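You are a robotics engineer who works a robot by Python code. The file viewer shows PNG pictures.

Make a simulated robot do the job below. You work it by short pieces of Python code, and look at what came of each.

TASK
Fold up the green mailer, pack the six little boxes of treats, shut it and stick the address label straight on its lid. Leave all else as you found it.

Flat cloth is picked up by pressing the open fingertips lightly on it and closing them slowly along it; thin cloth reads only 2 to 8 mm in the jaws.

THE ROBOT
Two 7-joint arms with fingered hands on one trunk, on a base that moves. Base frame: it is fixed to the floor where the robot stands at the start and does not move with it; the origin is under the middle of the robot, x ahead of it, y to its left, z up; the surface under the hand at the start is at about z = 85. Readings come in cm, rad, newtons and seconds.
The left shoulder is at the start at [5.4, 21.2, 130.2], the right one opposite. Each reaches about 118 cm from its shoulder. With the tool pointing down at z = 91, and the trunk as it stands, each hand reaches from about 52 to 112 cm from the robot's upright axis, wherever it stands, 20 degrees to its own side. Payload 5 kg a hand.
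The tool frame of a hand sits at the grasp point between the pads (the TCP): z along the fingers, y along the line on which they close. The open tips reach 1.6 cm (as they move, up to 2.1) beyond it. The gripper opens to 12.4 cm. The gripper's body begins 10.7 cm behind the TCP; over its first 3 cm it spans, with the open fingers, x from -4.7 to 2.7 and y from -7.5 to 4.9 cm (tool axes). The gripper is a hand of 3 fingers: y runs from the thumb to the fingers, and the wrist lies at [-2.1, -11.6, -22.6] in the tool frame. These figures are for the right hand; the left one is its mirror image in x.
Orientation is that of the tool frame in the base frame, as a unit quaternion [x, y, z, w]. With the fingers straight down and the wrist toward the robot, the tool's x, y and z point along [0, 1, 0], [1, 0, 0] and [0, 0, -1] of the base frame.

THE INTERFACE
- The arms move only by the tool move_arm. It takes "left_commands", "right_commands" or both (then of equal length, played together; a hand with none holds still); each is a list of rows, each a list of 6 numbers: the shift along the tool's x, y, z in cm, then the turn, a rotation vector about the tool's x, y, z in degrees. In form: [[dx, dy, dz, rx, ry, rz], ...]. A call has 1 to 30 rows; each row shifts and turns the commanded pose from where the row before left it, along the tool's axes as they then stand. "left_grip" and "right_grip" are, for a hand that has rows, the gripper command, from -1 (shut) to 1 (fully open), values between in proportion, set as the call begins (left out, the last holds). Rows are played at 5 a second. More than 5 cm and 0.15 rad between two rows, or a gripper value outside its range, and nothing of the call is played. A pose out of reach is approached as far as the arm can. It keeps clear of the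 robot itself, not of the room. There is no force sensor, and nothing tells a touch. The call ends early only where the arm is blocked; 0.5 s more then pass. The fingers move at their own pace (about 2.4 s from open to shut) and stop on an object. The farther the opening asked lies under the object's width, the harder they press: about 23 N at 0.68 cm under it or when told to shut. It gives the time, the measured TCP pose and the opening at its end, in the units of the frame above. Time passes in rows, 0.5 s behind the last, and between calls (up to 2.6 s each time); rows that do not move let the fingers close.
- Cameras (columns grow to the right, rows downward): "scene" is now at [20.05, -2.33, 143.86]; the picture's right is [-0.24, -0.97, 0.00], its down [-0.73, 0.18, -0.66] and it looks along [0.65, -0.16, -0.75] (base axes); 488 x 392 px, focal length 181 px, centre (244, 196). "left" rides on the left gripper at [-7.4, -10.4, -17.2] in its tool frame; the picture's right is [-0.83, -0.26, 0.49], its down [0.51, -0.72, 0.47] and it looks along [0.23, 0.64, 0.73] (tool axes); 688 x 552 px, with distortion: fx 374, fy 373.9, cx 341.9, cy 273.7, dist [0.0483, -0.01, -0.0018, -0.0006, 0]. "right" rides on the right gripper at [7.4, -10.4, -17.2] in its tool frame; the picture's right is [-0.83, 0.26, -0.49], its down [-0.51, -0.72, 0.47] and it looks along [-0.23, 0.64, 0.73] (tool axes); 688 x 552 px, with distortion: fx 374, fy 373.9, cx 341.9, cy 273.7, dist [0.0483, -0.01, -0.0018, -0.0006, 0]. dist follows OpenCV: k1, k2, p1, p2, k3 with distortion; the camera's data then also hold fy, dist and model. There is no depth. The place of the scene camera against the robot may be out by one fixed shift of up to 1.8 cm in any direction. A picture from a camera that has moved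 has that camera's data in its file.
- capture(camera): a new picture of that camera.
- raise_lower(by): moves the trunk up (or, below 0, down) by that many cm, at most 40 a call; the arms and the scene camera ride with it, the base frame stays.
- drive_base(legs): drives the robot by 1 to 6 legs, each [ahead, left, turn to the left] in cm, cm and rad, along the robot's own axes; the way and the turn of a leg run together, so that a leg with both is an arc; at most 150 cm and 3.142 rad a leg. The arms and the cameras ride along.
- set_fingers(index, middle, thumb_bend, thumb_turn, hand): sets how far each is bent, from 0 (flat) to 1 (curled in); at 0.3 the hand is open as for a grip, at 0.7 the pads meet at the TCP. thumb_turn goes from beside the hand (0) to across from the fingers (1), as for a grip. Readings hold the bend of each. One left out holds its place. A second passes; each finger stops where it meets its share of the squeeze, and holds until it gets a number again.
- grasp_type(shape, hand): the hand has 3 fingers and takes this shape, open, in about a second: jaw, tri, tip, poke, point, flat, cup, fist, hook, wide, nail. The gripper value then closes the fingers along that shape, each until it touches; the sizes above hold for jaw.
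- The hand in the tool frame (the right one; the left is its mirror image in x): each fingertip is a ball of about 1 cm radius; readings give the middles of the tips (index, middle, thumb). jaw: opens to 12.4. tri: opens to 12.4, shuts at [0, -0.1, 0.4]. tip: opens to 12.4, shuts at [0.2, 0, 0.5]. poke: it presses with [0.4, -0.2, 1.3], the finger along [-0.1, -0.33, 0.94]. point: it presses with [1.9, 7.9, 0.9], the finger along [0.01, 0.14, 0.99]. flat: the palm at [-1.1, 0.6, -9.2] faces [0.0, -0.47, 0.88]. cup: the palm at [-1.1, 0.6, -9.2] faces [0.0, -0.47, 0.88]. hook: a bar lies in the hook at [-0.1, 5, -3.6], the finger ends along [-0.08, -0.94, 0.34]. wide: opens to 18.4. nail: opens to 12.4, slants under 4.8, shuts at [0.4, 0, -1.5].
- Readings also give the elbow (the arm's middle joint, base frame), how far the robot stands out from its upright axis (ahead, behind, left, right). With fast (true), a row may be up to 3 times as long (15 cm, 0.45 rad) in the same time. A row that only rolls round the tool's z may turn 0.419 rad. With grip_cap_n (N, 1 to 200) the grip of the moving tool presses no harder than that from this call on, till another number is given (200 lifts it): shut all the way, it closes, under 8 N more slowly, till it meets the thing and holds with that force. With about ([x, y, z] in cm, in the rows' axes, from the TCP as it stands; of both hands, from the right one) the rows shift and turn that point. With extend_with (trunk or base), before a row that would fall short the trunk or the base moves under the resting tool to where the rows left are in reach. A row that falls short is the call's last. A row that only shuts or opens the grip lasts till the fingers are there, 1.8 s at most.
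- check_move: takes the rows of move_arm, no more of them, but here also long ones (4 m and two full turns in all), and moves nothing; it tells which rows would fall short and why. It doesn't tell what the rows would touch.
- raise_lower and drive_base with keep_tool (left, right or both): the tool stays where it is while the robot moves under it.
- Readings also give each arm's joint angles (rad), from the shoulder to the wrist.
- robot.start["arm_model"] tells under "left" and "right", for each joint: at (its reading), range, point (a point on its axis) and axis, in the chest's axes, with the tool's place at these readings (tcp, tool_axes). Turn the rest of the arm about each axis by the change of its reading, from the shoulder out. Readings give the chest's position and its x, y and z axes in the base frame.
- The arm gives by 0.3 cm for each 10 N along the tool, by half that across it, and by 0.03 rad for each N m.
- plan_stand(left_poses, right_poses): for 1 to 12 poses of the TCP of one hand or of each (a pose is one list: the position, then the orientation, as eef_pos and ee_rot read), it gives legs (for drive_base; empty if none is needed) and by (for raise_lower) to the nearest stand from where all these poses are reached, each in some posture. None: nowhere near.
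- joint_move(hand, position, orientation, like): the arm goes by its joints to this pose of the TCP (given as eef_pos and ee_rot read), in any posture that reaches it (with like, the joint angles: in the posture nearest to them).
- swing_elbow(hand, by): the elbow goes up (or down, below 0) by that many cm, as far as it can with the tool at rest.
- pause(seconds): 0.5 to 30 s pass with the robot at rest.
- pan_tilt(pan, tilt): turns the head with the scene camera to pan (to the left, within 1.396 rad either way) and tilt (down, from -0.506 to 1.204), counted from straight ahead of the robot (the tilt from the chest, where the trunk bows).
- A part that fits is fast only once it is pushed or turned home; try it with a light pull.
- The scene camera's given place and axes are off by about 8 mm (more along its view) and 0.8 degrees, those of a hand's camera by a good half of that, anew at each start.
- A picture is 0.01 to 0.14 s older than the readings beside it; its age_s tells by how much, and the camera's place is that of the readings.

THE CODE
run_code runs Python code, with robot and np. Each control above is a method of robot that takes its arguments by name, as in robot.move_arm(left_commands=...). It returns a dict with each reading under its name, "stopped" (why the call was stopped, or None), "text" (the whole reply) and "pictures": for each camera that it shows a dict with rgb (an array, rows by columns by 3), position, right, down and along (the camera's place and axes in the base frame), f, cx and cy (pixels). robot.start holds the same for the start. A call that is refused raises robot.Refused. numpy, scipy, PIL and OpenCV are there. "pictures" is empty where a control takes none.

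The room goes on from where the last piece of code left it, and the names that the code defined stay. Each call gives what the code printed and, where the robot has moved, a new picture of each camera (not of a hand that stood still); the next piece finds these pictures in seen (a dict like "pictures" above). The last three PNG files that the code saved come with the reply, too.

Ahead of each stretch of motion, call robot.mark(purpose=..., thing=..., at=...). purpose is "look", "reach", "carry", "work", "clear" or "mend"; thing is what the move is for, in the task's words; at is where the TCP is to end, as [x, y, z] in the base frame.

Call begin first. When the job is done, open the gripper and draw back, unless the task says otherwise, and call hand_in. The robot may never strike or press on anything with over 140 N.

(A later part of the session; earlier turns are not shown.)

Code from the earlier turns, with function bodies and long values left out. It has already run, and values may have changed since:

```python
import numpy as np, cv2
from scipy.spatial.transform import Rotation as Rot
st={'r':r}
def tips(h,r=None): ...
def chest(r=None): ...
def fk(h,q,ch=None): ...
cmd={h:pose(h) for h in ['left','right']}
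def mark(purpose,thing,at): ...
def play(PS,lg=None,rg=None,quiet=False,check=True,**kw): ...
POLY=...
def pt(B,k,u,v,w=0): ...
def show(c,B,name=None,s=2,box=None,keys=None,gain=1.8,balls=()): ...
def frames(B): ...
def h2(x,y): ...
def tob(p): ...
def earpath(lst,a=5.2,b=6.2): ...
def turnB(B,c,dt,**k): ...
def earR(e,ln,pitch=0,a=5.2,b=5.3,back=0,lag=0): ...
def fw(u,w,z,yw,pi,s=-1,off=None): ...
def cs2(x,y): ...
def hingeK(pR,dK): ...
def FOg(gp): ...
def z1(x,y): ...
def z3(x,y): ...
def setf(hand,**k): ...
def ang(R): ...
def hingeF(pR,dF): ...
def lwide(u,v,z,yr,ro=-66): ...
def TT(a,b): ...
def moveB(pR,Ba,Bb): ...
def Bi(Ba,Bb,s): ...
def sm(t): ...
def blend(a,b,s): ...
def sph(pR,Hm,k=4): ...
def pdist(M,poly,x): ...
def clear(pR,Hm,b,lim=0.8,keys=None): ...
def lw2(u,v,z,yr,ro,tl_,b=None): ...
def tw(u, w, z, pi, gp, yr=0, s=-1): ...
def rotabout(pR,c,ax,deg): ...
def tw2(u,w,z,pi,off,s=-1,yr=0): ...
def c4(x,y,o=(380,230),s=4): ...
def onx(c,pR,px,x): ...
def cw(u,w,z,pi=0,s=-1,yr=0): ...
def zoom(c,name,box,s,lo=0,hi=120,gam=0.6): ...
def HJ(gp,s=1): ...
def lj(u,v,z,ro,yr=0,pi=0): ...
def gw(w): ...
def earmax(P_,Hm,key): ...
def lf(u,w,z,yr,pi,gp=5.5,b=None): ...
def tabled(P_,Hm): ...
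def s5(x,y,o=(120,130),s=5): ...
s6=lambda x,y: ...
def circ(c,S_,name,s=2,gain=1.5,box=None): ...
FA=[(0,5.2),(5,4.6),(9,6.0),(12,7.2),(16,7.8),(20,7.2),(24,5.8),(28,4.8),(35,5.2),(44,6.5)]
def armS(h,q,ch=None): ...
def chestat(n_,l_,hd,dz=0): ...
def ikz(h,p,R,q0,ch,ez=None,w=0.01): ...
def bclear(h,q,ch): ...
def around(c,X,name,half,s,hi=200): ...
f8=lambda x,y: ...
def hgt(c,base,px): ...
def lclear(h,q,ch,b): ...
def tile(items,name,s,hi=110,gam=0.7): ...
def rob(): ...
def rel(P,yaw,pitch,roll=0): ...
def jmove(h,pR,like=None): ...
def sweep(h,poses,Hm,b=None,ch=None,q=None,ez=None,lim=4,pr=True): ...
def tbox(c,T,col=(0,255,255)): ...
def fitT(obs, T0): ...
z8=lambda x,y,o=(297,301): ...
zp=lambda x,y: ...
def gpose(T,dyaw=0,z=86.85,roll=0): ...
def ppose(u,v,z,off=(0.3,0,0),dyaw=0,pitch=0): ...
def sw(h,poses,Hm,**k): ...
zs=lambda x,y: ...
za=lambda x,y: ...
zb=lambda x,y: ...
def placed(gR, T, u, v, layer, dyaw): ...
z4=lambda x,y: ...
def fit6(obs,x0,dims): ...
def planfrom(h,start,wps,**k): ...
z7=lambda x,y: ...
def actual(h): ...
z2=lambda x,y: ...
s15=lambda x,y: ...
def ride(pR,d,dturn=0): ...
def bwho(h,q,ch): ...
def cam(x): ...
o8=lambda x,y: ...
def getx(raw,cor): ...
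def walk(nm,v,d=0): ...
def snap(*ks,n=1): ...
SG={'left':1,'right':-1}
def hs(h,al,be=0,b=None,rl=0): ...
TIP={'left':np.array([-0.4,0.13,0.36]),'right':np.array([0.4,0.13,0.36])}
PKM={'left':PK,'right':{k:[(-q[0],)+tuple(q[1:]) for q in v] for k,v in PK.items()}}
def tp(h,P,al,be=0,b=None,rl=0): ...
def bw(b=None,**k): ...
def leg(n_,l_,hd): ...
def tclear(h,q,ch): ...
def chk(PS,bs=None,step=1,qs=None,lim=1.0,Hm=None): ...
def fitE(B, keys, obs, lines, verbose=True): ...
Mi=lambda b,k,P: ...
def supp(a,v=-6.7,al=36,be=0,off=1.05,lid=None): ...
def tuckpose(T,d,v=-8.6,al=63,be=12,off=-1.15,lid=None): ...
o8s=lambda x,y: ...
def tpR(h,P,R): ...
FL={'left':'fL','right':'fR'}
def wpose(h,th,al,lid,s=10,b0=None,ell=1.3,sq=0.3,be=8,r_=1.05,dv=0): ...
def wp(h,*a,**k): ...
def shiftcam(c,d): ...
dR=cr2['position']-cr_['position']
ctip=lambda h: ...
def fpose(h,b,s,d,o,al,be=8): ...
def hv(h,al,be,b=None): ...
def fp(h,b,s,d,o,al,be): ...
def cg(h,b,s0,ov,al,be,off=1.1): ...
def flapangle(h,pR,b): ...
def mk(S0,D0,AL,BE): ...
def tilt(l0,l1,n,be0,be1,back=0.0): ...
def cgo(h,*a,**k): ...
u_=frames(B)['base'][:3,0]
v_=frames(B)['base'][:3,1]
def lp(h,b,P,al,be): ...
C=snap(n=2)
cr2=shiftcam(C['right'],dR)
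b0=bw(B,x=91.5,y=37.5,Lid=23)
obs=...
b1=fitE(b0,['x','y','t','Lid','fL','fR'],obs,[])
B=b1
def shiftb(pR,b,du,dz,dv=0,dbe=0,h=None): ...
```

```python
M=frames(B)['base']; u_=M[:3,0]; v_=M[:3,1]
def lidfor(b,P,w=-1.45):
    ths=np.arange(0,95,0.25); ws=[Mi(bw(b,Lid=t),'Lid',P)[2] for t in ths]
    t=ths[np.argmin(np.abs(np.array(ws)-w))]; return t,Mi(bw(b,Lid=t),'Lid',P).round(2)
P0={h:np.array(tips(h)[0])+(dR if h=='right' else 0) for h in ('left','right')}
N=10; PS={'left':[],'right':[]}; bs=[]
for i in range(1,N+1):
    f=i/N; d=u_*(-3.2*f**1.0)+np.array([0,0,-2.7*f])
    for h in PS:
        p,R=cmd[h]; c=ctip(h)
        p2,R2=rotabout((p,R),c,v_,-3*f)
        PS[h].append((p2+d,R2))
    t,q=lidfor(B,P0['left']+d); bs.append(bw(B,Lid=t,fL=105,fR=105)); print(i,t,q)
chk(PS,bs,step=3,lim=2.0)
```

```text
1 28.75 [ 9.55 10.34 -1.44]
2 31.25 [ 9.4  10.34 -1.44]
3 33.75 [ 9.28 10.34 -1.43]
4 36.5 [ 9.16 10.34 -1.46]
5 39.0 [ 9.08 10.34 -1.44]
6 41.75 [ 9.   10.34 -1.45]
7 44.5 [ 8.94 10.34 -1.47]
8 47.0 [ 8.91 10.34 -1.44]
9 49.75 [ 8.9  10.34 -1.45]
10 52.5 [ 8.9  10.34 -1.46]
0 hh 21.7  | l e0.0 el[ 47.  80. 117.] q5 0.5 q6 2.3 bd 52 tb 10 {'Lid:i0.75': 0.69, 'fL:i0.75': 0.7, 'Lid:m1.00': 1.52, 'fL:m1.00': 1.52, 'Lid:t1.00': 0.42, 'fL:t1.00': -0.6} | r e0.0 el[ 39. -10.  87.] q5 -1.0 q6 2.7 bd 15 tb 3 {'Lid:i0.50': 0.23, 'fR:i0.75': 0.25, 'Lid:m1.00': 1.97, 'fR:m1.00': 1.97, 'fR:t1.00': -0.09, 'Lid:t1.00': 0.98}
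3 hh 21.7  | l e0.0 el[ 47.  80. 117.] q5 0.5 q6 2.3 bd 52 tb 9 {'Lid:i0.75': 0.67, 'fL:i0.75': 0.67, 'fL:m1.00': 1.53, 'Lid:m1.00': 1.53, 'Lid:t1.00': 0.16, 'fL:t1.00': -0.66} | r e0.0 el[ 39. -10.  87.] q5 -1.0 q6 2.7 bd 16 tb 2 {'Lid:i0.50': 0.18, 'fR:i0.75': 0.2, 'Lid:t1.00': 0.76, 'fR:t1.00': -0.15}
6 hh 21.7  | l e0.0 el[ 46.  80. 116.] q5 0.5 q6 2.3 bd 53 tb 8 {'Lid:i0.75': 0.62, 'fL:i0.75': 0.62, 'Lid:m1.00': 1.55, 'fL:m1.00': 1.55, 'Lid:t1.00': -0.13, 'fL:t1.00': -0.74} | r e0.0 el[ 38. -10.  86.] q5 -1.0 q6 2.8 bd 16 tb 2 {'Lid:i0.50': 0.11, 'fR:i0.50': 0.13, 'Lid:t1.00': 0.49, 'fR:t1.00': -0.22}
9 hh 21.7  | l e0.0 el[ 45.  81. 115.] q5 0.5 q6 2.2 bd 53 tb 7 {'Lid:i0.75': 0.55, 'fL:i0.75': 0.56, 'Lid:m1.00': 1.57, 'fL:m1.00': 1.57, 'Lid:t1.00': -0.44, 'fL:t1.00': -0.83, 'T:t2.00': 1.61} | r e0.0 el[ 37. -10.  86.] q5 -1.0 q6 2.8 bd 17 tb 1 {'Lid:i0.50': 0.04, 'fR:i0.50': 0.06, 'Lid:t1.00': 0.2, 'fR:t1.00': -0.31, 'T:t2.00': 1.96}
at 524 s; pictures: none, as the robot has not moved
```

```python
print(PKM['left'])
for h in ('left','right'):
    p,R=actual(h); 
    if h=='right': p=p+dR
    for nm,x,r_ in sph((p,R),PKM[h]):
        if nm.endswith('.00') or nm.endswith('.50'): print(h,nm,r_,Mi(B,'Lid',x).round(1),Mi(B,'base',x).round(1))
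```

```text
{'i': [(-0.42, 0.15, 0.35, 1), (-0.5, 1.2, -1.5, 1.05), (-0.6, 2.9, -4, 1.15), (-0.5, 4.8, -9, 1.5)], 'm': [(1.27, -0.4, -5.7, 1), (1.5, 1.5, -4, 1.1), (1.8, 4.2, -4.3, 1.2), (1.9, 4.8, -9, 1.5)], 't': [(-0.9, -0.46, -4.96, 1.05), (-0.6, -2.4, -3.6, 1.25), (0, -5.2, -5.6, 1.5), (0, -3.9, -9, 1.95), (-0.5, -3.3, -12.3, 2), (1.2, -5.5, -13, 2.5), (1.5, -7.5, -18, 4.3), (2.1, -11.6, -22.6, 5.2)]}
left i0.00 1.0 [ 9.5 10.4 -1.3] [ 5.4 10.4 17. ]
left i0.50 1.025 [ 9.6 11.5 -1.3] [ 5.4 11.5 17. ]
left i1.00 1.05 [ 9.6 12.5 -1.2] [ 5.3 12.5 17.1]
left i1.50 1.1 [ 9.6 14.  -1.3] [ 5.4 14.  17.1]
left i2.00 1.15 [ 9.6 15.5 -1.4] [ 5.4 15.5 17.2]
left i2.50 1.325 [ 9.8 18.2 -0.9] [ 4.9 18.2 17.2]
left i3.00 1.5 [10.  20.8 -0.4] [ 4.4 20.8 17.1]
left m0.00 1.0 [ 9.7 15.2  2.8] [ 1.7 15.2 15.5]
left m0.50 1.05 [ 9.  15.   1.7] [ 2.9 15.  15.3]
left m1.00 1.1 [ 8.3 14.8  0.6] [ 4.2 14.8 15.1]
left m1.50 1.15 [ 7.7 15.6 -0.2] [ 5.2 15.6 14.9]
left m2.00 1.2 [ 7.1 16.5 -1.1] [ 6.3 16.5 14.7]
left m2.50 1.35 [ 7.5 18.6 -0.2] [ 5.3 18.6 14.7]
left m3.00 1.5 [ 7.9 20.8  0.7] [ 4.3 20.8 14.7]
left t0.00 1.05 [11.5 14.6  1.5] [ 2.1 14.6 17.6]
left t0.50 1.15 [11.5 13.5  1.9] [ 1.6 13.5 17.5]
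left t1.00 1.25 [11.6 12.4  2.4] [ 1.2 12.4 17.4]
left t1.50 1.375 [12.1 12.5  4.1] [-0.6 12.5 17.1]
left t2.00 1.5 [12.7 12.6  5.7] [-2.3 12.6 16.9]
left t2.50 1.725 [12.8 14.4  6.1] [-2.6 14.4 16.9]
left t3.00 1.95 [13.  16.2  6.4] [-3.  16.2 17. ]
left t3.50 1.975 [13.5 17.7  6.8] [-3.6 17.7 17.2]
left t4.00 2.0 [14.  19.3  7.2] [-4.2 19.3 17.5]
left t4.50 2.25 [13.8 19.   8.6] [-5.4 19.  16.7]
left t5.00 2.5 [13.5 18.7 10. ] [-6.5 18.7 15.9]
left t5.50 3.4 [14.4 20.3 12. ] [-8.7 20.3 15.9]
left t6.00 4.3 [15.2 21.9 14. ] [-10.9  21.9  15.8]
left t6.50 4.75 [16.3 22.8 16.8] [-13.8  22.8  15.6]
left t7.00 5.2 [17.4 23.6 19.5] [-16.8  23.6  15.5]
right i0.00 1.0 [  9.5 -10.6  -1.4] [  5.5 -10.6  17. ]
right i0.50 1.025 [  9.5 -11.6  -1.4] [  5.5 -11.6  17.1]
right i1.00 1.05 [  9.6 -12.7  -1.3] [  5.4 -12.7  17.1]
right i1.50 1.1 [  9.6 -14.2  -1.4] [  5.5 -14.2  17.2]
right i2.00 1.15 [  9.6 -15.7  -1.5] [  5.5 -15.7  17.2]
right i2.50 1.325 [  9.8 -18.3  -1. ] [  5.  -18.3  17.2]
right i3.00 1.5 [ 10.  -21.   -0.5] [  4.5 -21.   17.2]
right m0.00 1.0 [  9.7 -15.4   2.7] [  1.8 -15.4  15.5]
right m0.50 1.05 [  9.  -15.2   1.6] [  3.  -15.2  15.3]
right m1.00 1.1 [  8.3 -15.    0.5] [  4.3 -15.   15.2]
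right m1.50 1.15 [  7.7 -15.8  -0.3] [  5.3 -15.8  15. ]
right m2.00 1.2 [  7.1 -16.7  -1.2] [  6.4 -16.7  14.8]
right m2.50 1.35 [  7.5 -18.8  -0.3] [  5.4 -18.8  14.8]
right m3.00 1.5 [  7.9 -21.    0.6] [  4.4 -21.   14.8]
right t0.00 1.05 [ 11.4 -14.8   1.4] [  2.2 -14.8  17.7]
right t0.50 1.15 [ 11.5 -13.7   1.8] [  1.7 -13.7  17.5]
right t1.00 1.25 [ 11.6 -12.6   2.3] [  1.3 -12.6  17.4]
right t1.50 1.375 [ 12.1 -12.7   4. ] [ -0.5 -12.7  17.2]
right t2.00 1.5 [ 12.6 -12.8   5.6] [ -2.2 -12.8  16.9]
right t2.50 1.725 [ 12.8 -14.6   5.9] [ -2.5 -14.6  17. ]
right t3.00 1.95 [ 13.  -16.4   6.3] [ -2.9 -16.4  17. ]
right t3.50 1.975 [ 13.5 -17.9   6.7] [ -3.5 -17.9  17.3]
right t4.00 2.0 [ 14.  -19.5   7.1] [ -4.1 -19.5  17.5]
right t4.50 2.25 [ 13.7 -19.2   8.5] [ -5.3 -19.2  16.7]
right t5.00 2.5 [ 13.5 -18.9   9.9] [ -6.4 -18.9  15.9]
right t5.50 3.4 [ 14.4 -20.5  11.9] [ -8.6 -20.5  15.9]
right t6.00 4.3 [ 15.2 -22.1  13.9] [-10.8 -22.1  15.8]
right t6.50 4.75 [ 16.3 -22.9  16.7] [-13.7 -22.9  15.6]
right t7.00 5.2 [ 17.4 -23.8  19.4] [-16.7 -23.8  15.5]
at 524 s; pictures: none, as the robot has not moved
```

```python
print([ (j['range']) for j in robot.start['arm_model']['right']['joints']] if 'joints' in robot.start['arm_model']['right'] else robot.start['arm_model']['right'])
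print(chest())
```

```text
{'at': [0.39846, 0.70581, 0.5421, 2.30541, 0.89047, -1.82893, 0.14923], 'range': [[-1.15192, 2.96706], [-0.40143, 2.56563], [-2.56563, 2.56563], [0.03491, 2.51327], [-2.86234, 2.86234], [-2.00713, 2.00713], [-3.00197, 3.00197]], 'point': [[2.0, -12.8, 0.0], [2.0, -21.17, 0.0], [6.24, -30.48, -10.07], [18.5, -53.61, -31.26], [24.99, -54.26, -18.22], [33.75, -49.95, 10.18], [38.41, -49.95, 7.26]], 'axis': [[0.0, -1.0, 0.0], [-0.9216, 0.0, -0.3881], [0.2954, -0.6486, -0.7015], [-0.6911, -0.652, 0.3119], [0.2915, 0.1434, 0.9457], [0.0794, -0.9889, 0.1255], [0.8472, 0.0006, -0.5312]], 'slides': [False, False, False, False, False, False, False], 'tcp': [52.61, -47.8, -6.75], 'tool_axes': [[-0.0005, 1.0, 0.0004], [0.9341, 0.0003, 0.3569], [0.3569, 0.0006, -0.9341]]}
(array([ 18.38,  22.45, 131.06]), array([[ 0.93, -0.09,  0.35],
       [ 0.08,  1.  ,  0.03],
       [-0.35,  0.  ,  0.94]]))
at 524 s; pictures: none, as the robot has not moved
```

```python
ch=chest(); print(FA)
for h in ('right','left'):
  q0=np.array(st['r'][h+'_joint angles'])
  for db,du,dz in ((0,0,0),(-8,-3,-2.3),(-14,-3,-2.0)):
    p,R=rotabout(cmd[h],ctip(h),v_,db); p=p+u_*du+[0,0,dz]
    for ez in ((None,92,98,104,110) if h=='right' else (None,)):
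        q,e=ikz(h,p,R,q0,ch,ez,w=0.002); print(h,db,ez,'e%.2f'%e,q.round(2),fk(h,q,ch)[2][3].round(0),'tb %.1f bd %.0f'%(tclear(h,q,ch),bclear(h,q,ch)))
```

```text
[(0, 5.2), (5, 4.6), (9, 6.0), (12, 7.2), (16, 7.8), (20, 7.2), (24, 5.8), (28, 4.8), (35, 5.2), (44, 6.5)]
right 0 None e0.00 [ 0.67  0.32 -0.71  1.95 -0.81 -1.04  2.69] [ 40. -10.  87.] tb 2.9 bd 15
right 0 92 e0.00 [ 0.83  0.46 -0.93  1.95 -0.75 -1.2   2.87] [ 46. -15.  92.] tb 4.4 bd 13
right 0 98 e0.08 [ 0.93  0.52 -1.06  1.95 -0.71 -1.27  2.95] [ 49. -17.  95.] tb 5.6 bd 13
right 0 104 e0.23 [ 0.94  0.52 -1.07  1.95 -0.7  -1.28  2.95] [ 49. -17.  95.] tb 5.8 bd 13
right 0 110 e0.38 [ 0.96  0.53 -1.08  1.95 -0.69 -1.29  2.95] [ 49. -18.  96.] tb 6.1 bd 13
right -8 None e0.00 [ 0.62  0.33 -0.77  1.9  -1.07 -0.99  2.85] [ 38. -10.  87.] tb 0.3 bd 16
right -8 92 e0.06 [ 0.76  0.44 -0.96  1.9  -1.   -1.15  2.95] [ 43. -15.  90.] tb 0.8 bd 14
right -8 98 e0.23 [ 0.78  0.45 -0.99  1.9  -0.98 -1.17  2.95] [ 44. -15.  91.] tb 1.0 bd 14
right -8 104 e0.39 [ 0.8   0.47 -1.01  1.91 -0.97 -1.19  2.95] [ 44. -15.  91.] tb 1.3 bd 14
right -8 110 e0.56 [ 0.82  0.48 -1.03  1.91 -0.95 -1.21  2.95] [ 45. -16.  92.] tb 1.5 bd 14
right -14 None e0.00 [ 0.64  0.35 -0.8   1.86 -1.21 -0.98  2.94] [ 38. -11.  87.] tb -0.9 bd 15
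right -14 92 e0.15 [ 0.68  0.39 -0.86  1.86 -1.17 -1.03  2.95] [ 40. -12.  88.] tb -0.7 bd 14
right -14 98 e0.35 [ 0.71  0.41 -0.9   1.87 -1.15 -1.07  2.95] [ 41. -13.  89.] tb -0.5 bd 14
right -14 104 e0.54 [ 0.73  0.43 -0.93  1.87 -1.12 -1.1   2.95] [ 42. -14.  89.] tb -0.3 bd 14
right -14 110 e0.73 [ 0.76  0.44 -0.96  1.88 -1.1  -1.13  2.95] [ 43. -15.  90.] tb 0.0 bd 13
left 0 None e0.00 [ 1.57  0.84 -1.63  1.33  0.58  0.48  2.34] [ 47.  80. 118.] tb 10.4 bd 52
left -8 None e0.00 [ 1.42  0.85 -1.52  1.3   0.64  0.62  2.16] [ 45.  80. 114.] tb 5.1 bd 53
left -14 None e0.00 [ 1.38  0.81 -1.48  1.25  0.67  0.72  2.07] [ 46.  79. 112.] tb 3.1 bd 53
at 524 s; pictures: none, as the robot has not moved
```

```python
def fang(h,pR,b):
    S_=[(x,r_,n) for n,x,r_ in sph(pR,PKM[h]) if n[0]=='t']
    for t_ in np.arange(140,60,-0.5):
        M=frames(bw(b,fL=t_,fR=t_))[FL[h]]; d=min((pdist(M,POLY[FL[h]],x)-r_,n) for x,r_,n in S_)
        if d[0]<0: return t_,d[1]
    return 60,None
def fgap(h,pR,b,t_):
    M=frames(bw(b,fL=t_,fR=t_))[FL[h]]; return min((pdist(M,POLY[FL[h]],x)-r_,n) for n,x,r_ in sph(pR,PKM[h]) if n[0]=='t')
TR={h:(actual(h)[0]+(dR if h=='right' else 0),actual(h)[1]) for h in ('left','right')}
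for h in TR: print(h,fgap(h,TR[h],B,B[FL[h]]))
g0={h:fgap(h,TR[h],B,B[FL[h]])[0] for h in TR}
def lidpath(th1,s1,dal,dbe,f1,N,slide=0):
    PS={'left':[],'right':[]}; TT={'left':[],'right':[]}; bs=[]
    for i in range(1,N+1):
        f=i/N; b=bw(B,Lid=B['Lid']+f*(th1-B['Lid'])); b['x']-=slide*f*u_[0]; b['y']-=slide*f*u_[1]
        ft=106+f*(f1-106); b['fL']=b['fR']=ft; bs.append(b)
        for h in PS:
            p,R=TR[h]; c=p+R@TIP[h]; q=Mi(B,'Lid',c)
            Q=Rot.from_rotvec(v_*np.radians(dbe*f)).as_matrix()@Rot.from_euler('z',-SG[h]*dal*f,degrees=True).as_matrix()
            tgt=pt(b,'Lid',q[0]+f*(s1-q[0]),q[1],q[2]); pr=tpR(h,tgt,Q@R)
            for k in range(4):
                gp=fgap(h,pr,b,ft)[0]-g0[h]; pr=(pr[0]-SG[h]*v_*gp,pr[1])
            TT[h].append(pr); Rc=Q@cmd[h][1]; PS[h].append(tpR(h,ctip(h)+(pr[0]+pr[1]@TIP[h]-c),Rc))
            if i%3==0 or i==N: print(i,h,'lid %.0f'%b['Lid'],'tip',Mi(b,'Lid',pr[0]+pr[1]@TIP[h]).round(2),'d',(Mi(B,'base',pr[0]+pr[1]@TIP[h])-Mi(B,'base',c)).round(2),fgap(h,pr,b,ft))
    return PS,TT,bs
PS,TT,bs=lidpath(48,8.4,3,-2,101,12,0.3)
chk(TT,bs,step=4,lim=1.5)
```

```text
left (np.float64(-0.00105171266050208), 't1.00')
right (np.float64(0.03995095557658024), 't1.00')
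3 left lid 31 tip [ 9.22 10.49 -1.26] d [-0.81  0.12 -0.55] (np.float64(-0.0010518486849346864), 't1.00')
3 right lid 31 tip [  9.24 -10.5   -1.4 ] d [-0.81 -0.01 -0.55] (np.float64(0.03995094143686506), 't1.00')
6 left lid 37 tip [ 8.94 10.54 -1.26] d [-1.53  0.17 -1.16] (np.float64(-0.0010518075308181274), 't1.00')
6 right lid 37 tip [  8.96 -10.54  -1.4 ] d [-1.54 -0.06 -1.15] (np.float64(0.03995092332821448), 't1.00')
9 left lid 42 tip [ 8.67 10.58 -1.26] d [-2.18  0.21 -1.8 ] (np.float64(-0.0010517677005474901), 't1.00')
9 right lid 42 tip [  8.68 -10.58  -1.4 ] d [-2.19 -0.1  -1.79] (np.float64(0.03995093043232023), 't1.00')
12 left lid 48 tip [ 8.4  10.62 -1.26] d [-2.74  0.24 -2.49] (np.float64(-0.0010517399436893449), 't1.00')
12 right lid 48 tip [  8.4  -10.61  -1.4 ] d [-2.76 -0.13 -2.47] (np.float64(0.03995094136585342), 't1.00')
0 hh 22.3  | l e0.0 el[ 47.  80. 118.] q5 0.5 q6 2.3 bd 53 tb 10 {'Lid:i0.50': 0.14, 'fL:i0.50': 0.16, 'Lid:t1.00': 1.11, 'fL:t1.00': -0.0} | r e0.0 el[ 40. -10.  87.] q5 -1.0 q6 2.7 bd 15 tb 3 {'Lid:i0.50': 0.24, 'fR:i0.50': 0.25, 'Lid:t1.00': 1.04, 'fR:t1.00': 0.04}
4 hh 22.7  | l e0.0 el[ 47.  80. 117.] q5 0.5 q6 2.3 bd 53 tb 9 {'Lid:i0.50': 0.16, 'fL:i0.50': 0.17, 'Lid:t1.00': 0.86, 'fL:t1.00': -0.0} | r e0.0 el[ 39. -10.  87.] q5 -1.0 q6 2.7 bd 16 tb 3 {'Lid:i0.50': 0.26, 'fR:i0.50': 0.26, 'Lid:t1.00': 0.8, 'fR:t1.00': 0.04}
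8 hh 23.1  | l e0.0 el[ 46.  80. 117.] q5 0.6 q6 2.3 bd 53 tb 8 {'Lid:i0.00': 0.18, 'fL:i0.50': 0.19, 'Lid:t1.00': 0.61, 'fL:t1.00': -0.0} | r e0.0 el[ 38. -11.  87.] q5 -1.0 q6 2.7 bd 16 tb 2 {'Lid:i0.50': 0.28, 'fR:i0.50': 0.28, 'Lid:t1.00': 0.56, 'fR:t1.00': 0.04}
11 hh 23.4  | l e0.0 el[ 46.  80. 117.] q5 0.6 q6 2.3 bd 54 tb 7 {'Lid:i0.00': 0.18, 'fL:i0.50': 0.2, 'Lid:t1.00': 0.42, 'fL:t1.00': -0.0} | r e0.0 el[ 37. -11.  87.] q5 -1.0 q6 2.8 bd 16 tb 2 {'Lid:i0.00': 0.27, 'fR:i0.50': 0.29, 'Lid:t1.00': 0.39, 'fR:t1.00': 0.04}
at 524 s; pictures: none, as the robot has not moved
```

```python
mark('work','lid of the mailer',PS['left'][-1][0])
play({h:PS[h][:8] for h in PS})
C=snap(n=2); cr2=shiftcam(C['right'],dR); b0=bs[7]
show(C['left'],b0,'l.png',2); show(cr2,b0,'r.png',2); show(C['scene'],b0,'s.png',8,box=(170,150,300,270))
```

```text
rows 8
left p [ 98.46  46.39 100.41] dev [-0.43  0.41  0.13] rot [ 0.16 -0.24  0.5 ] gap 0.0 poke elbow [ 46.26  80.4  117.24] 
   tips [[97.76, 46.33, 101.11], [97.32, 52.07, 99.23], [97.51, 51.3, 101.23]] tool [[-0.69, -0.71, -0.03], [1.27, -0.47, -5.75], [-0.75, -0.4, -4.99]] 
   q [1.536, 0.869, -1.632, 1.323, 0.564, 0.553, 2.321]
right p [ 90.04  26.42 100.12] dev [ 0.09 -0.26  0.25] rot [ 0.07 -0.05  0.22] gap 0.01 poke elbow [36.9  -9.72 85.95] 
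   tips [[90.43, 26.49, 100.5], [85.19, 23.35, 98.85], [85.79, 23.8, 101.0]] tool [[0.39, 0.17, 0.35], [-1.33, -0.36, -5.71], [0.82, -0.41, -4.98]] 
   q [0.606, 0.309, -0.686, 1.958, -0.864, -0.958, 2.693]
at 526 s; pictures: scene, right, left, l.png, r.png, s.png
```

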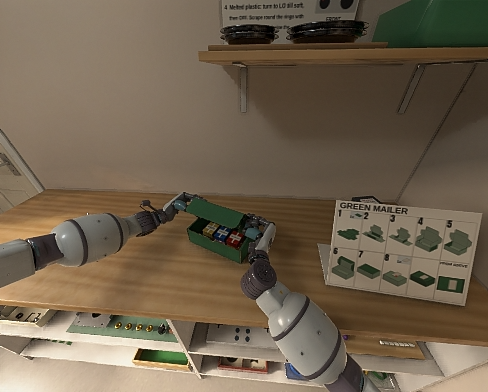

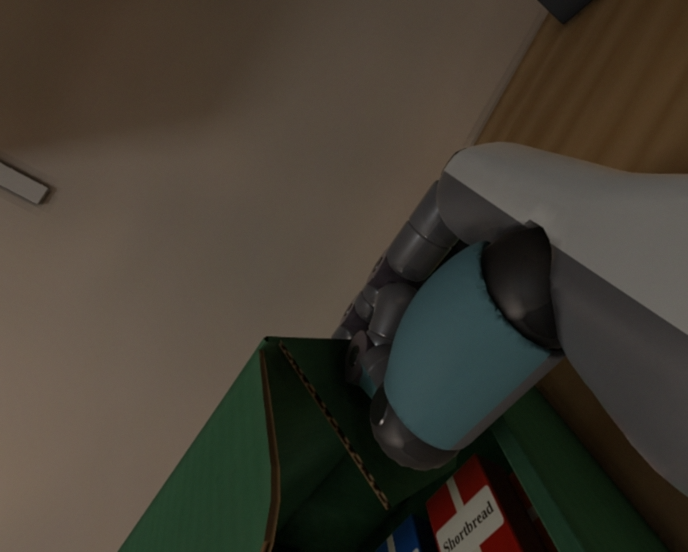

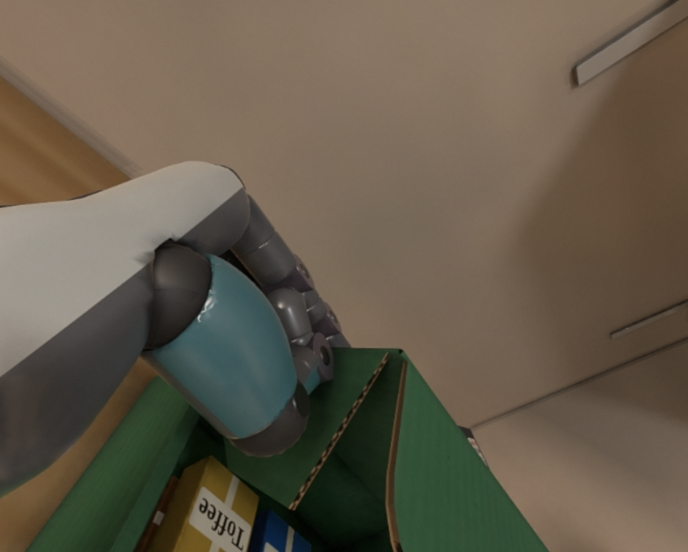

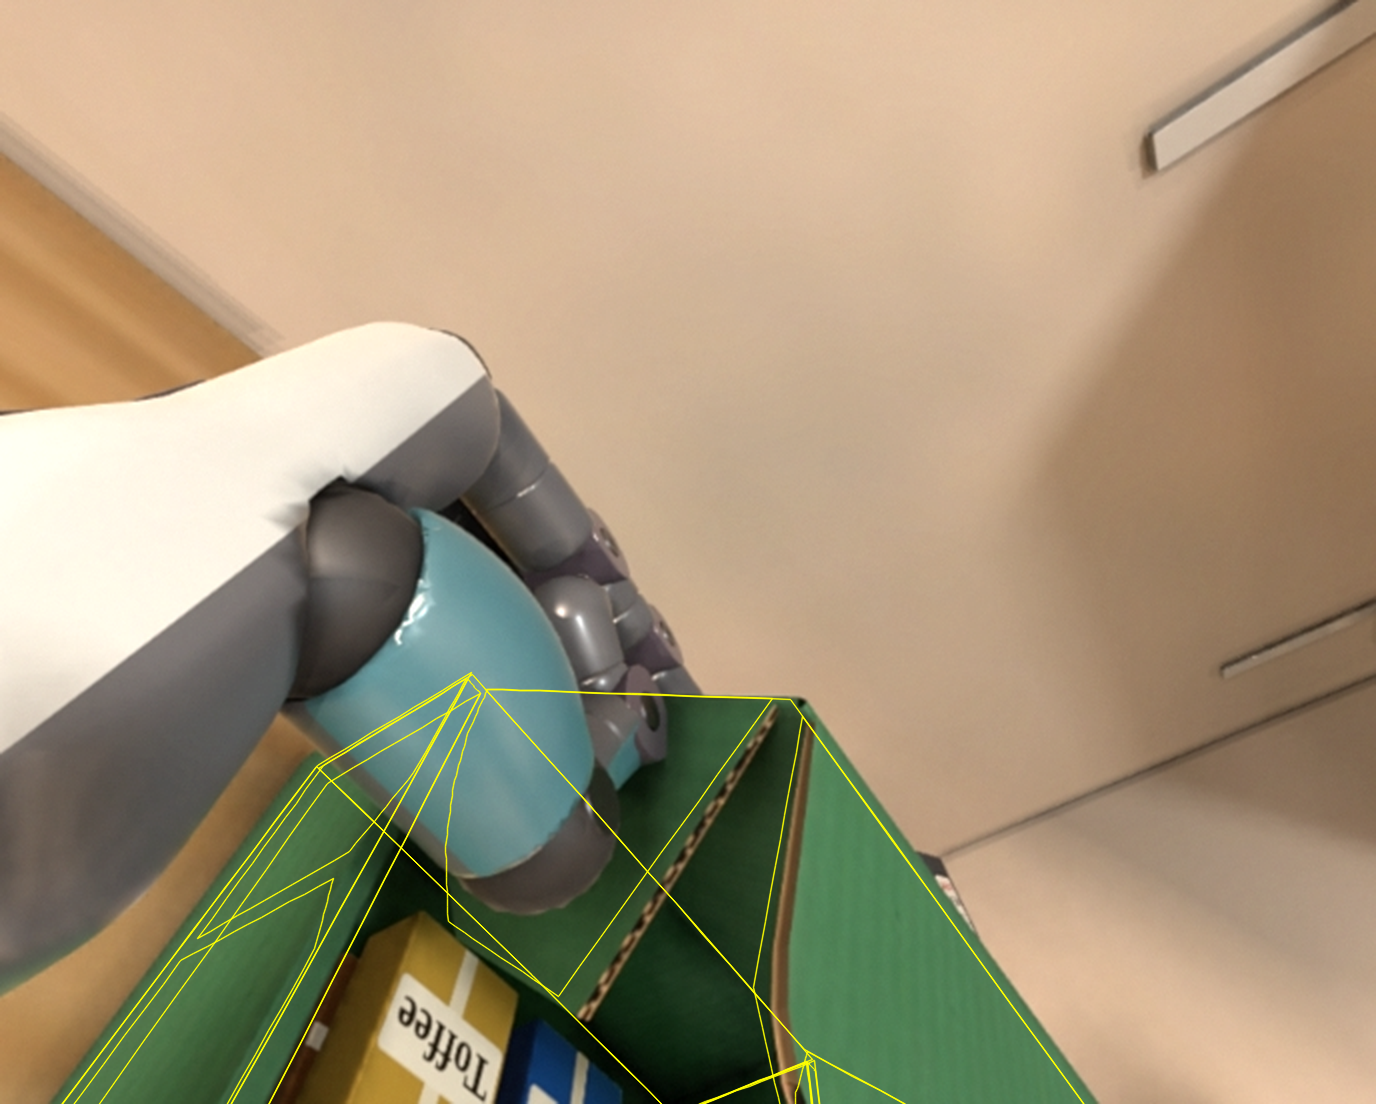

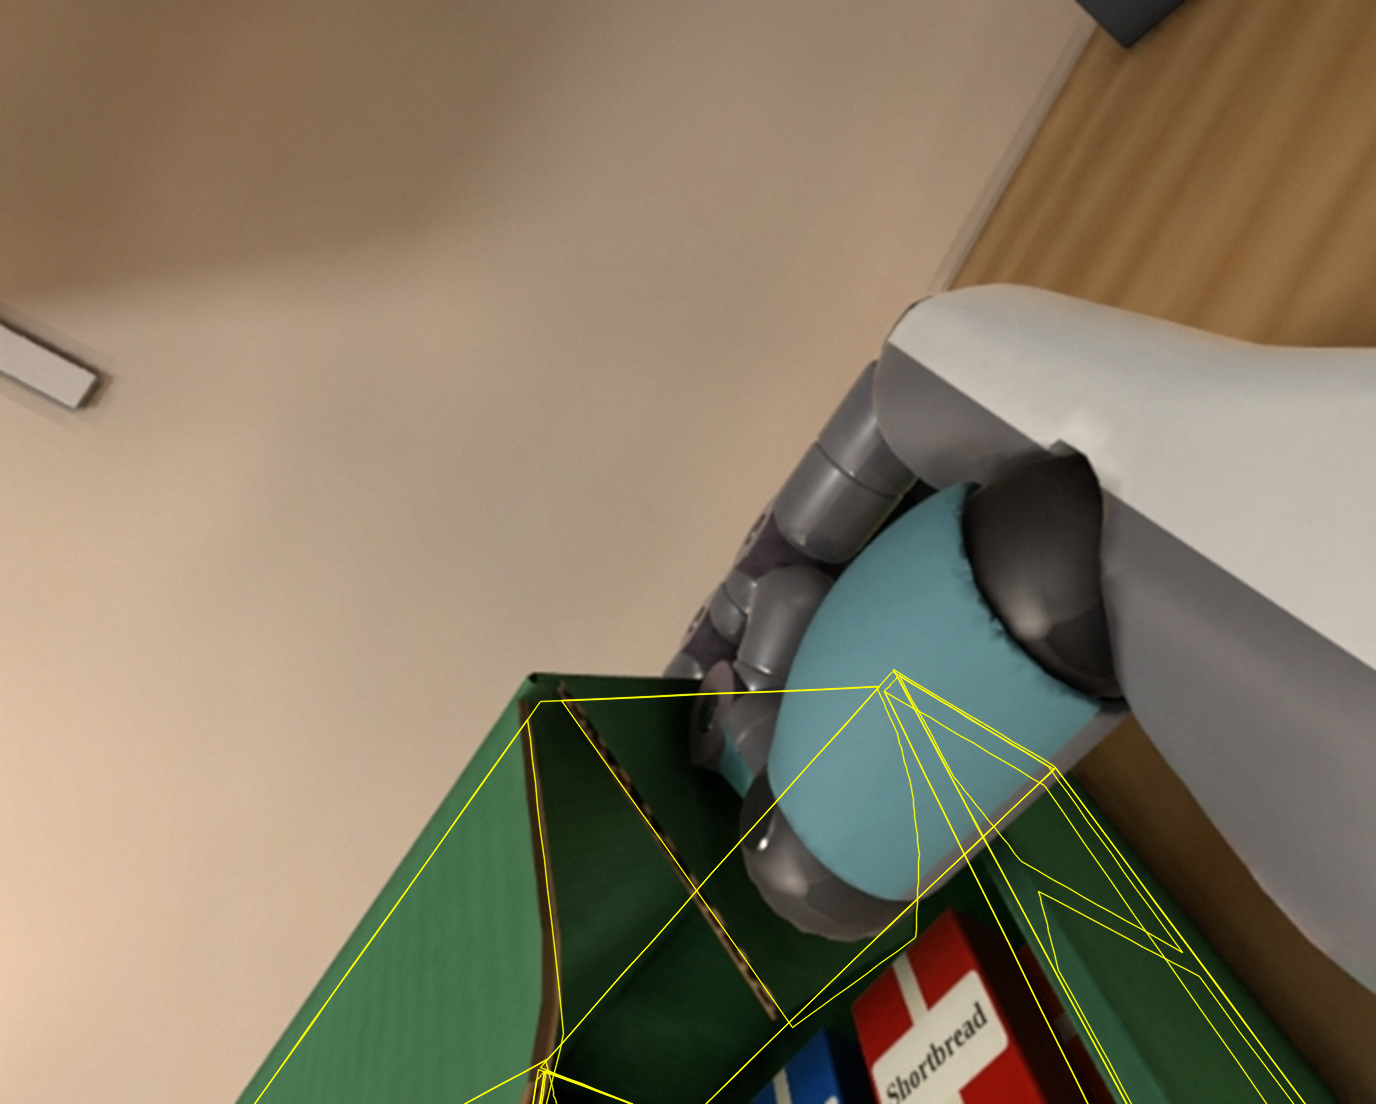

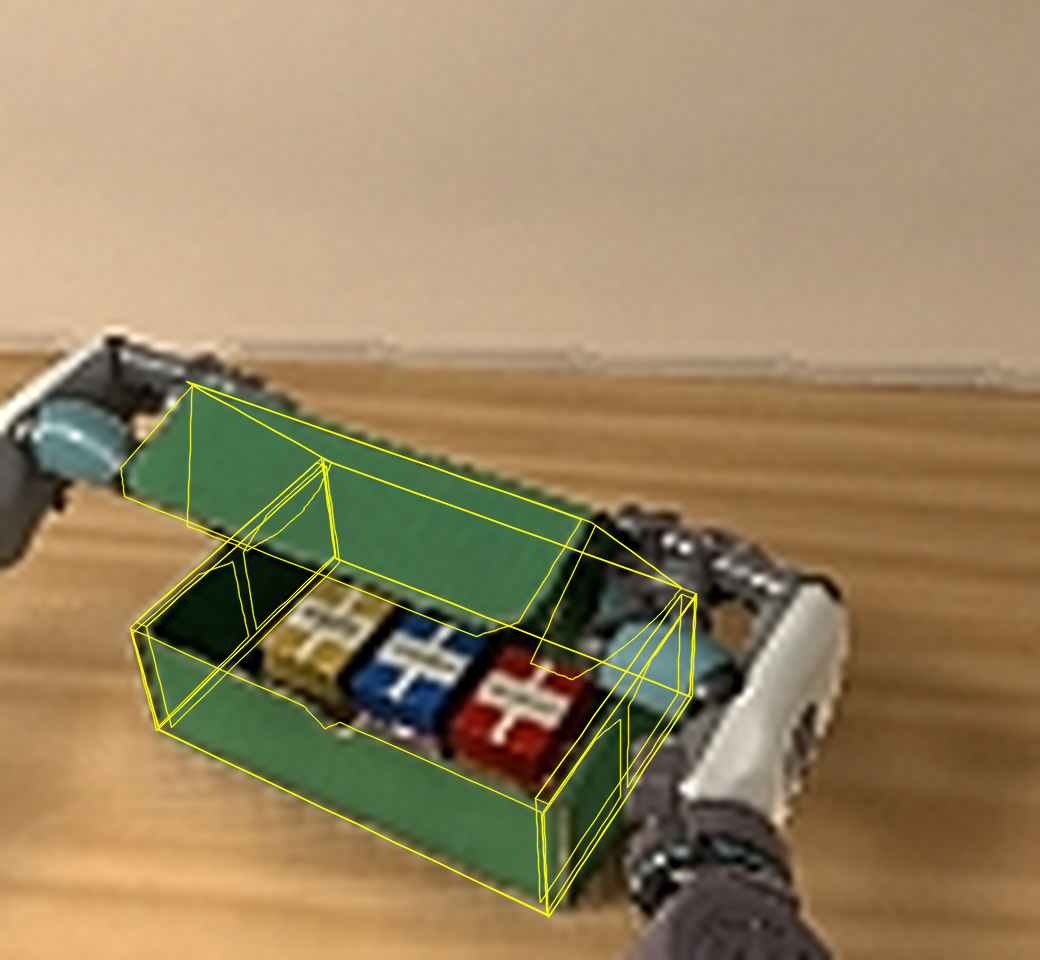

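```python
r=robot.capture(camera='left'); print(r['text'][:2500])
obs=[(C['left'],'Lid',15.85,11.75,*h2(803,699)),(C['left'],'fL',12.8,6.84,*h2(583,1018)),(cr2,'Lid',15.85,-11.75,*h2(535,676)),(cr2,'fR',12.8,-6.84,*h2(776,1017)),
(C['scene'],'F',-7.84,12.5,*o8s(138,628)),(C['scene'],'F',0,12.5,*o8s(163,730)),(C['scene'],'F',0,-12.5,*o8s(562,905))]
b1=fitE(b0,['x','y','t','Lid','fL','fR'],obs,[])
for h in ('left','right'):
    P=np.array(tips(h)[0])+(dR if h=='right' else 0); print(h,Mi(b1,'Lid',P).round(2))
```

```text
taken
{'x': 90.85, 'y': 37.97, 't': -22.85, 'Lid': 39.29, 'fL': 104.96, 'fR': 104.69} res [ 0.7  2.4  0.4 -1.3  0.1  3.7 -0.5 -1.2 -1.2  1.1 -0.8  0.9 -1.3  1.5]
left [ 9.5  10.39 -0.98]
right [  8.78 -10.84  -1.26]
at 526 s; pictures: none, as the robot has not moved
```

```python
B=b1
ch=chest(); M=frames(B)['base']; u_=M[:3,0]; v_=M[:3,1]
KS=['Lid','T','fL','fR','F','SL','SR','K']
def minclear(pR,Hm,b,skip=('i0.00','i0.25')):
    Mx=frames(b); return min((pdist(Mx[k],POLY[k],x)-r_,k,nm) for nm,x,r_ in sph(pR,Hm) if nm not in skip for k in KS)
b=bw(B,Lid=55,fL=90,fR=90)
q0=np.array(st['r']['left_joint angles'])
for al in (60,80,100,120):
  for be in (20,35,50):
    for rl in (0,):
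        pr=tp('left',pt(b,'Lid',5.5,1.5,-1.15),al,be,b,rl); q,e=ikz('left',*pr,q0,ch)
        mc=minclear(pr,PKM['left'],b); print('L',al,be,rl,'e%.1f'%e,q.round(1),fk('left',q,ch)[2][3].round(0),'%.2f'%mc[0],mc[1:])
b=bw(B,Lid=62,T=104,fL=90,fR=90)
q0=np.array(st['r']['right_joint angles'])
for al in (10,25,40):
  for be in (10,25,40):
    for rl in (0,):
        pr=tp('right',pt(b,'T',5.2,-2,-1.15),al,be,b,rl); q,e=ikz('right',*pr,q0,ch)
        mc=minclear(pr,PKM['right'],b); print('R',al,be,rl,'e%.1f'%e,q.round(1),fk('right',q,ch)[2][3].round(0),'tb %.0f'%tclear('right',q,ch),'%.2f'%mc[0],mc[1:])
```

```text
L 60 20 0 e0.0 [ 1.7  0.9 -1.9  1.6  0.5  0.1  2.4] [ 48.  81. 123.] -2.58 ('T', 't5.25')
L 60 35 0 e0.0 [ 2.1  0.7 -2.3  1.6  0.6  0.1  2.5] [ 53.  77. 135.] -1.02 ('Lid', 't2.00')
L 60 50 0 e0.0 [ 1.8  0.8 -1.8  1.6  1.5 -0.6  1.4] [ 51.  79. 126.] 0.26 ('Lid', 'm1.00')
L 80 20 0 e0.0 [ 1.9  0.7 -2.1  1.3  0.3  0.6  2.6] [ 54.  76. 126.] -1.80 ('Lid', 't2.50')
L 80 35 0 e0.0 [ 2.1  0.6 -2.4  1.4  0.2  0.5  2.8] [ 56.  73. 135.] -0.41 ('Lid', 't2.00')
L 80 50 0 e1.4 [ 2.2  0.5 -2.5  1.4  0.1  0.5  3. ] [ 58.  70. 140.] 0.73 ('Lid', 'i0.50')
L 100 20 0 e0.0 [ 1.8  0.5 -2.1  0.9  0.1  1.1  2.7] [ 59.  68. 123.] -1.04 ('Lid', 't2.00')
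L 100 35 0 e0.0 [ 2.   0.5 -2.2  1.  -0.   1.   2.8] [ 59.  69. 130.] 0.59 ('Lid', 't2.00')
L 100 50 0 e0.0 [ 2.2  0.4 -2.5  1.1 -0.1  0.8  2.9] [ 60.  66. 138.] 0.87 ('Lid', 'i0.50')
L 120 20 0 e0.8 [ 1.7  0.2 -1.9  0.2 -0.1  1.8  2.6] [ 64.  52. 117.] 0.41 ('Lid', 't2.00')
L 120 35 0 e0.0 [ 1.9  0.3 -2.2  0.6 -0.1  1.5  2.6] [ 64.  59. 125.] 0.88 ('Lid', 'i0.50')
L 120 50 0 e0.0 [ 2.   0.3 -2.3  0.8 -0.2  1.2  2.7] [ 63.  61. 132.] 0.96 ('Lid', 'i0.50')
R 10 10 0 e0.0 [ 0.7 -0.3 -0.8  1.4 -1.4 -1.9  2.9] [37. 21. 89.] tb 3 0.89 ('T', 'i0.50')
R 10 25 0 e0.0 [ 0.7 -0.4 -0.8  1.5 -1.2 -1.9  2.8] [38. 22. 90.] tb 7 0.89 ('T', 'i0.50')
R 10 40 0 e1.7 [ 0.7 -0.4 -0.7  1.6 -1.  -2.   2.7] [38. 22. 90.] tb 8 0.85 ('T', 'i0.50')
R 25 10 0 e0.0 [ 0.6 -0.2 -0.8  1.6 -1.4 -1.6  2.8] [34. 15. 86.] tb 4 0.68 ('T', 'i0.50')
R 25 25 0 e0.0 [ 0.6 -0.3 -0.8  1.7 -1.2 -1.7  2.6] [34. 19. 87.] tb 8 0.67 ('T', 'i0.50')
R 25 40 0 e0.0 [ 0.7 -0.3 -0.7  1.7 -1.  -1.8  2.4] [36. 21. 89.] tb 8 0.63 ('T', 'i0.50')
R 40 10 0 e0.0 [ 0.6 -0.1 -0.8  1.8 -1.2 -1.4  2.7] [33.  9. 84.] tb 5 0.34 ('F', 'm2.00')
R 40 25 0 e0.0 [ 0.6 -0.2 -0.8  1.8 -1.  -1.5  2.4] [34. 12. 85.] tb 8 0.42 ('T', 'i0.50')
R 40 40 0 e0.0 [ 0.6 -0.2 -0.7  1.9 -0.8 -1.8  2.3] [36. 15. 87.] tb 8 0.37 ('T', 'i0.50')
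at 526 s; pictures: none, as the robot has not moved
```

```python
b=bw(B,Lid=55,fL=90,fR=90)
q0=np.array(st['r']['left_joint angles']); R0=cmd['left'][1]
for al in (85,95,105):
  for be in (30,38):
    for rl in (-30,-15,0,15,30):
        pr=tp('left',pt(b,'Lid',5.5,1.5,-1.15),al,be,b,rl); q,e=ikz('left',*pr,q0,ch)
        mc=minclear(pr,PKM['left'],b,('i0.00','i0.25','i0.50','i0.75')); print('L',al,be,rl,'e%.1f'%e,q.round(1),fk('left',q,ch)[2][3].round(0),'%.2f'%mc[0],mc[1:],'rot %.0f'%np.degrees(Rot.from_matrix(pr[1]@R0.T).magnitude()), 'lidn in tool',(pr[1].T@(-frames(b)['Lid'][:3,2])).round(2))
```

```text
L 85 30 -30 e1.8 [ 2.1  0.6 -2.5  1.3  0.5  0.6  3. ] [ 57.  71. 135.] -1.40 ('fL', 'm3.00') rot 43 lidn in tool [-0.99 -0.06 -0.12]
L 85 30 -15 e0.0 [ 2.1  0.6 -2.4  1.3  0.3  0.7  3. ] [ 57.  72. 133.] -0.59 ('Lid', 'm1.00') rot 38 lidn in tool [-0.96  0.17 -0.24]
L 85 30 0 e0.0 [ 2.   0.6 -2.2  1.3  0.2  0.7  2.7] [ 56.  73. 131.] -0.77 ('Lid', 't2.00') rot 37 lidn in tool [-0.86  0.38 -0.35]
L 85 30 15 e0.0 [ 2.   0.7 -2.1  1.2  0.1  0.7  2.5] [ 56.  74. 129.] -1.13 ('Lid', 't2.00') rot 43 lidn in tool [-0.7   0.57 -0.44]
L 85 30 30 e0.0 [ 1.9  0.7 -2.   1.2  0.   0.7  2.3] [ 55.  74. 127.] -1.36 ('Lid', 't2.00') rot 52 lidn in tool [-0.49  0.71 -0.51]
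L 85 38 -30 e3.4 [ 2.2  0.6 -2.5  1.4  0.5  0.5  3. ] [ 57.  72. 137.] -1.32 ('Lid', 'm2.25') rot 48 lidn in tool [-0.97 -0.1  -0.23]
L 85 38 -15 e0.6 [ 2.2  0.5 -2.5  1.3  0.3  0.6  3. ] [ 58.  70. 138.] -0.14 ('Lid', 'm1.00') rot 43 lidn in tool [-0.93  0.12 -0.35]
L 85 38 0 e0.0 [ 2.1  0.6 -2.4  1.3  0.1  0.6  2.8] [ 57.  71. 136.] 0.15 ('Lid', 't2.00') rot 44 lidn in tool [-0.83  0.33 -0.45]
L 85 38 15 e0.0 [ 2.1  0.6 -2.3  1.3  0.1  0.6  2.6] [ 57.  72. 134.] -0.19 ('Lid', 't2.00') rot 49 lidn in tool [-0.67  0.51 -0.54]
L 85 38 30 e0.0 [ 2.   0.6 -2.2  1.2 -0.   0.7  2.4] [ 56.  73. 132.] -0.42 ('Lid', 't2.00') rot 57 lidn in tool [-0.47  0.64 -0.61]
L 95 30 -30 e2.3 [ 2.1  0.5 -2.5  1.2  0.4  0.8  3. ] [ 59.  69. 134.] -1.26 ('Lid', 'm2.25') rot 47 lidn in tool [-0.97 -0.04 -0.22]
L 95 30 -15 e0.0 [ 2.   0.5 -2.3  1.1  0.2  0.9  3. ] [ 59.  70. 131.] -0.09 ('Lid', 'm1.00') rot 44 lidn in tool [-0.92  0.19 -0.33]
L 95 30 0 e0.0 [ 2.   0.6 -2.2  1.1  0.1  0.9  2.8] [ 58.  71. 129.] -0.24 ('Lid', 't2.00') rot 44 lidn in tool [-0.81  0.39 -0.44]
L 95 30 15 e0.0 [ 1.9  0.6 -2.1  1.1  0.   0.9  2.5] [ 58.  71. 127.] -0.56 ('Lid', 't2.00') rot 50 lidn in tool [-0.64  0.56 -0.52]
L 95 30 30 e0.0 [ 1.9  0.6 -2.   1.  -0.   1.   2.3] [ 58.  71. 126.] -0.76 ('Lid', 't2.00') rot 58 lidn in tool [-0.43  0.68 -0.59]
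L 95 38 -30 e3.7 [ 2.1  0.5 -2.5  1.2  0.4  0.7  3. ] [ 59.  69. 136.] -0.98 ('Lid', 'm2.00') rot 51 lidn in tool [-0.94 -0.07 -0.33]
L 95 38 -15 e0.1 [ 2.1  0.5 -2.5  1.2  0.2  0.8  3. ] [ 60.  67. 136.] 0.37 ('Lid', 'm1.00') rot 48 lidn in tool [-0.89  0.14 -0.44]
L 95 38 0 e0.0 [ 2.1  0.5 -2.3  1.1  0.   0.8  2.8] [ 59.  70. 133.] 0.63 ('Lid', 't2.00') rot 50 lidn in tool [-0.77  0.34 -0.54]
L 95 38 15 e0.0 [ 2.   0.6 -2.2  1.1 -0.   0.9  2.6] [ 59.  70. 131.] 0.33 ('Lid', 't2.00') rot 55 lidn in tool [-0.61  0.5  -0.62]
L 95 38 30 e0.0 [ 2.   0.6 -2.1  1.1 -0.1  0.9  2.3] [ 58.  70. 130.] 0.14 ('Lid', 't2.00') rot 64 lidn in tool [-0.4   0.62 -0.68]
L 105 30 -30 e2.3 [ 2.   0.4 -2.5  1.   0.4  1.1  3. ] [ 61.  66. 132.] -0.87 ('Lid', 'm2.00') rot 53 lidn in tool [-0.95 -0.03 -0.32]
L 105 30 -15 e0.0 [ 1.9  0.5 -2.2  0.9  0.   1.1  3. ] [ 60.  67. 128.] 0.39 ('Lid', 'm1.00') rot 51 lidn in tool [-0.88  0.18 -0.43]
L 105 30 0 e0.0 [ 1.9  0.5 -2.2  0.9  0.   1.1  2.7] [ 60.  67. 127.] 0.38 ('Lid', 't2.00') rot 52 lidn in tool [-0.76  0.38 -0.53]
L 105 30 15 e0.0 [ 1.9  0.5 -2.1  0.8 -0.   1.2  2.5] [ 60.  66. 126.] 0.08 ('Lid', 't2.00') rot 58 lidn in tool [-0.59  0.54 -0.61]
L 105 30 30 e0.0 [ 1.8  0.5 -2.   0.8 -0.   1.2  2.2] [ 60.  66. 125.] -0.09 ('Lid', 't2.00') rot 66 lidn in tool [-0.37  0.65 -0.66]
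L 105 38 -30 e3.4 [ 2.1  0.4 -2.5  1.1  0.3  1.   3. ] [ 61.  66. 134.] -0.40 ('Lid', 'm2.00') rot 56 lidn in tool [-0.9  -0.06 -0.42]
L 105 38 -15 e0.0 [ 2.1  0.4 -2.4  1.   0.1  1.   3. ] [ 61.  66. 133.] 0.86 ('Lid', 'm1.00') rot 55 lidn in tool [-0.84  0.15 -0.53]
L 105 38 0 e0.0 [ 2.   0.5 -2.3  1.  -0.   1.1  2.8] [ 61.  67. 131.] 1.19 ('Lid', 't2.00') rot 57 lidn in tool [-0.71  0.33 -0.62]
L 105 38 15 e0.0 [ 2.   0.5 -2.2  0.9 -0.1  1.1  2.5] [ 61.  67. 129.] 0.93 ('Lid', 't2.00') rot 63 lidn in tool [-0.54  0.48 -0.69]
L 105 38 30 e0.0 [ 1.9  0.5 -2.1  0.9 -0.1  1.1  2.3] [ 61.  66. 128.] 0.78 ('Lid', 't2.00') rot 71 lidn in tool [-0.33  0.58 -0.75]
at 526 s; pictures: none, as the robot has not moved
```

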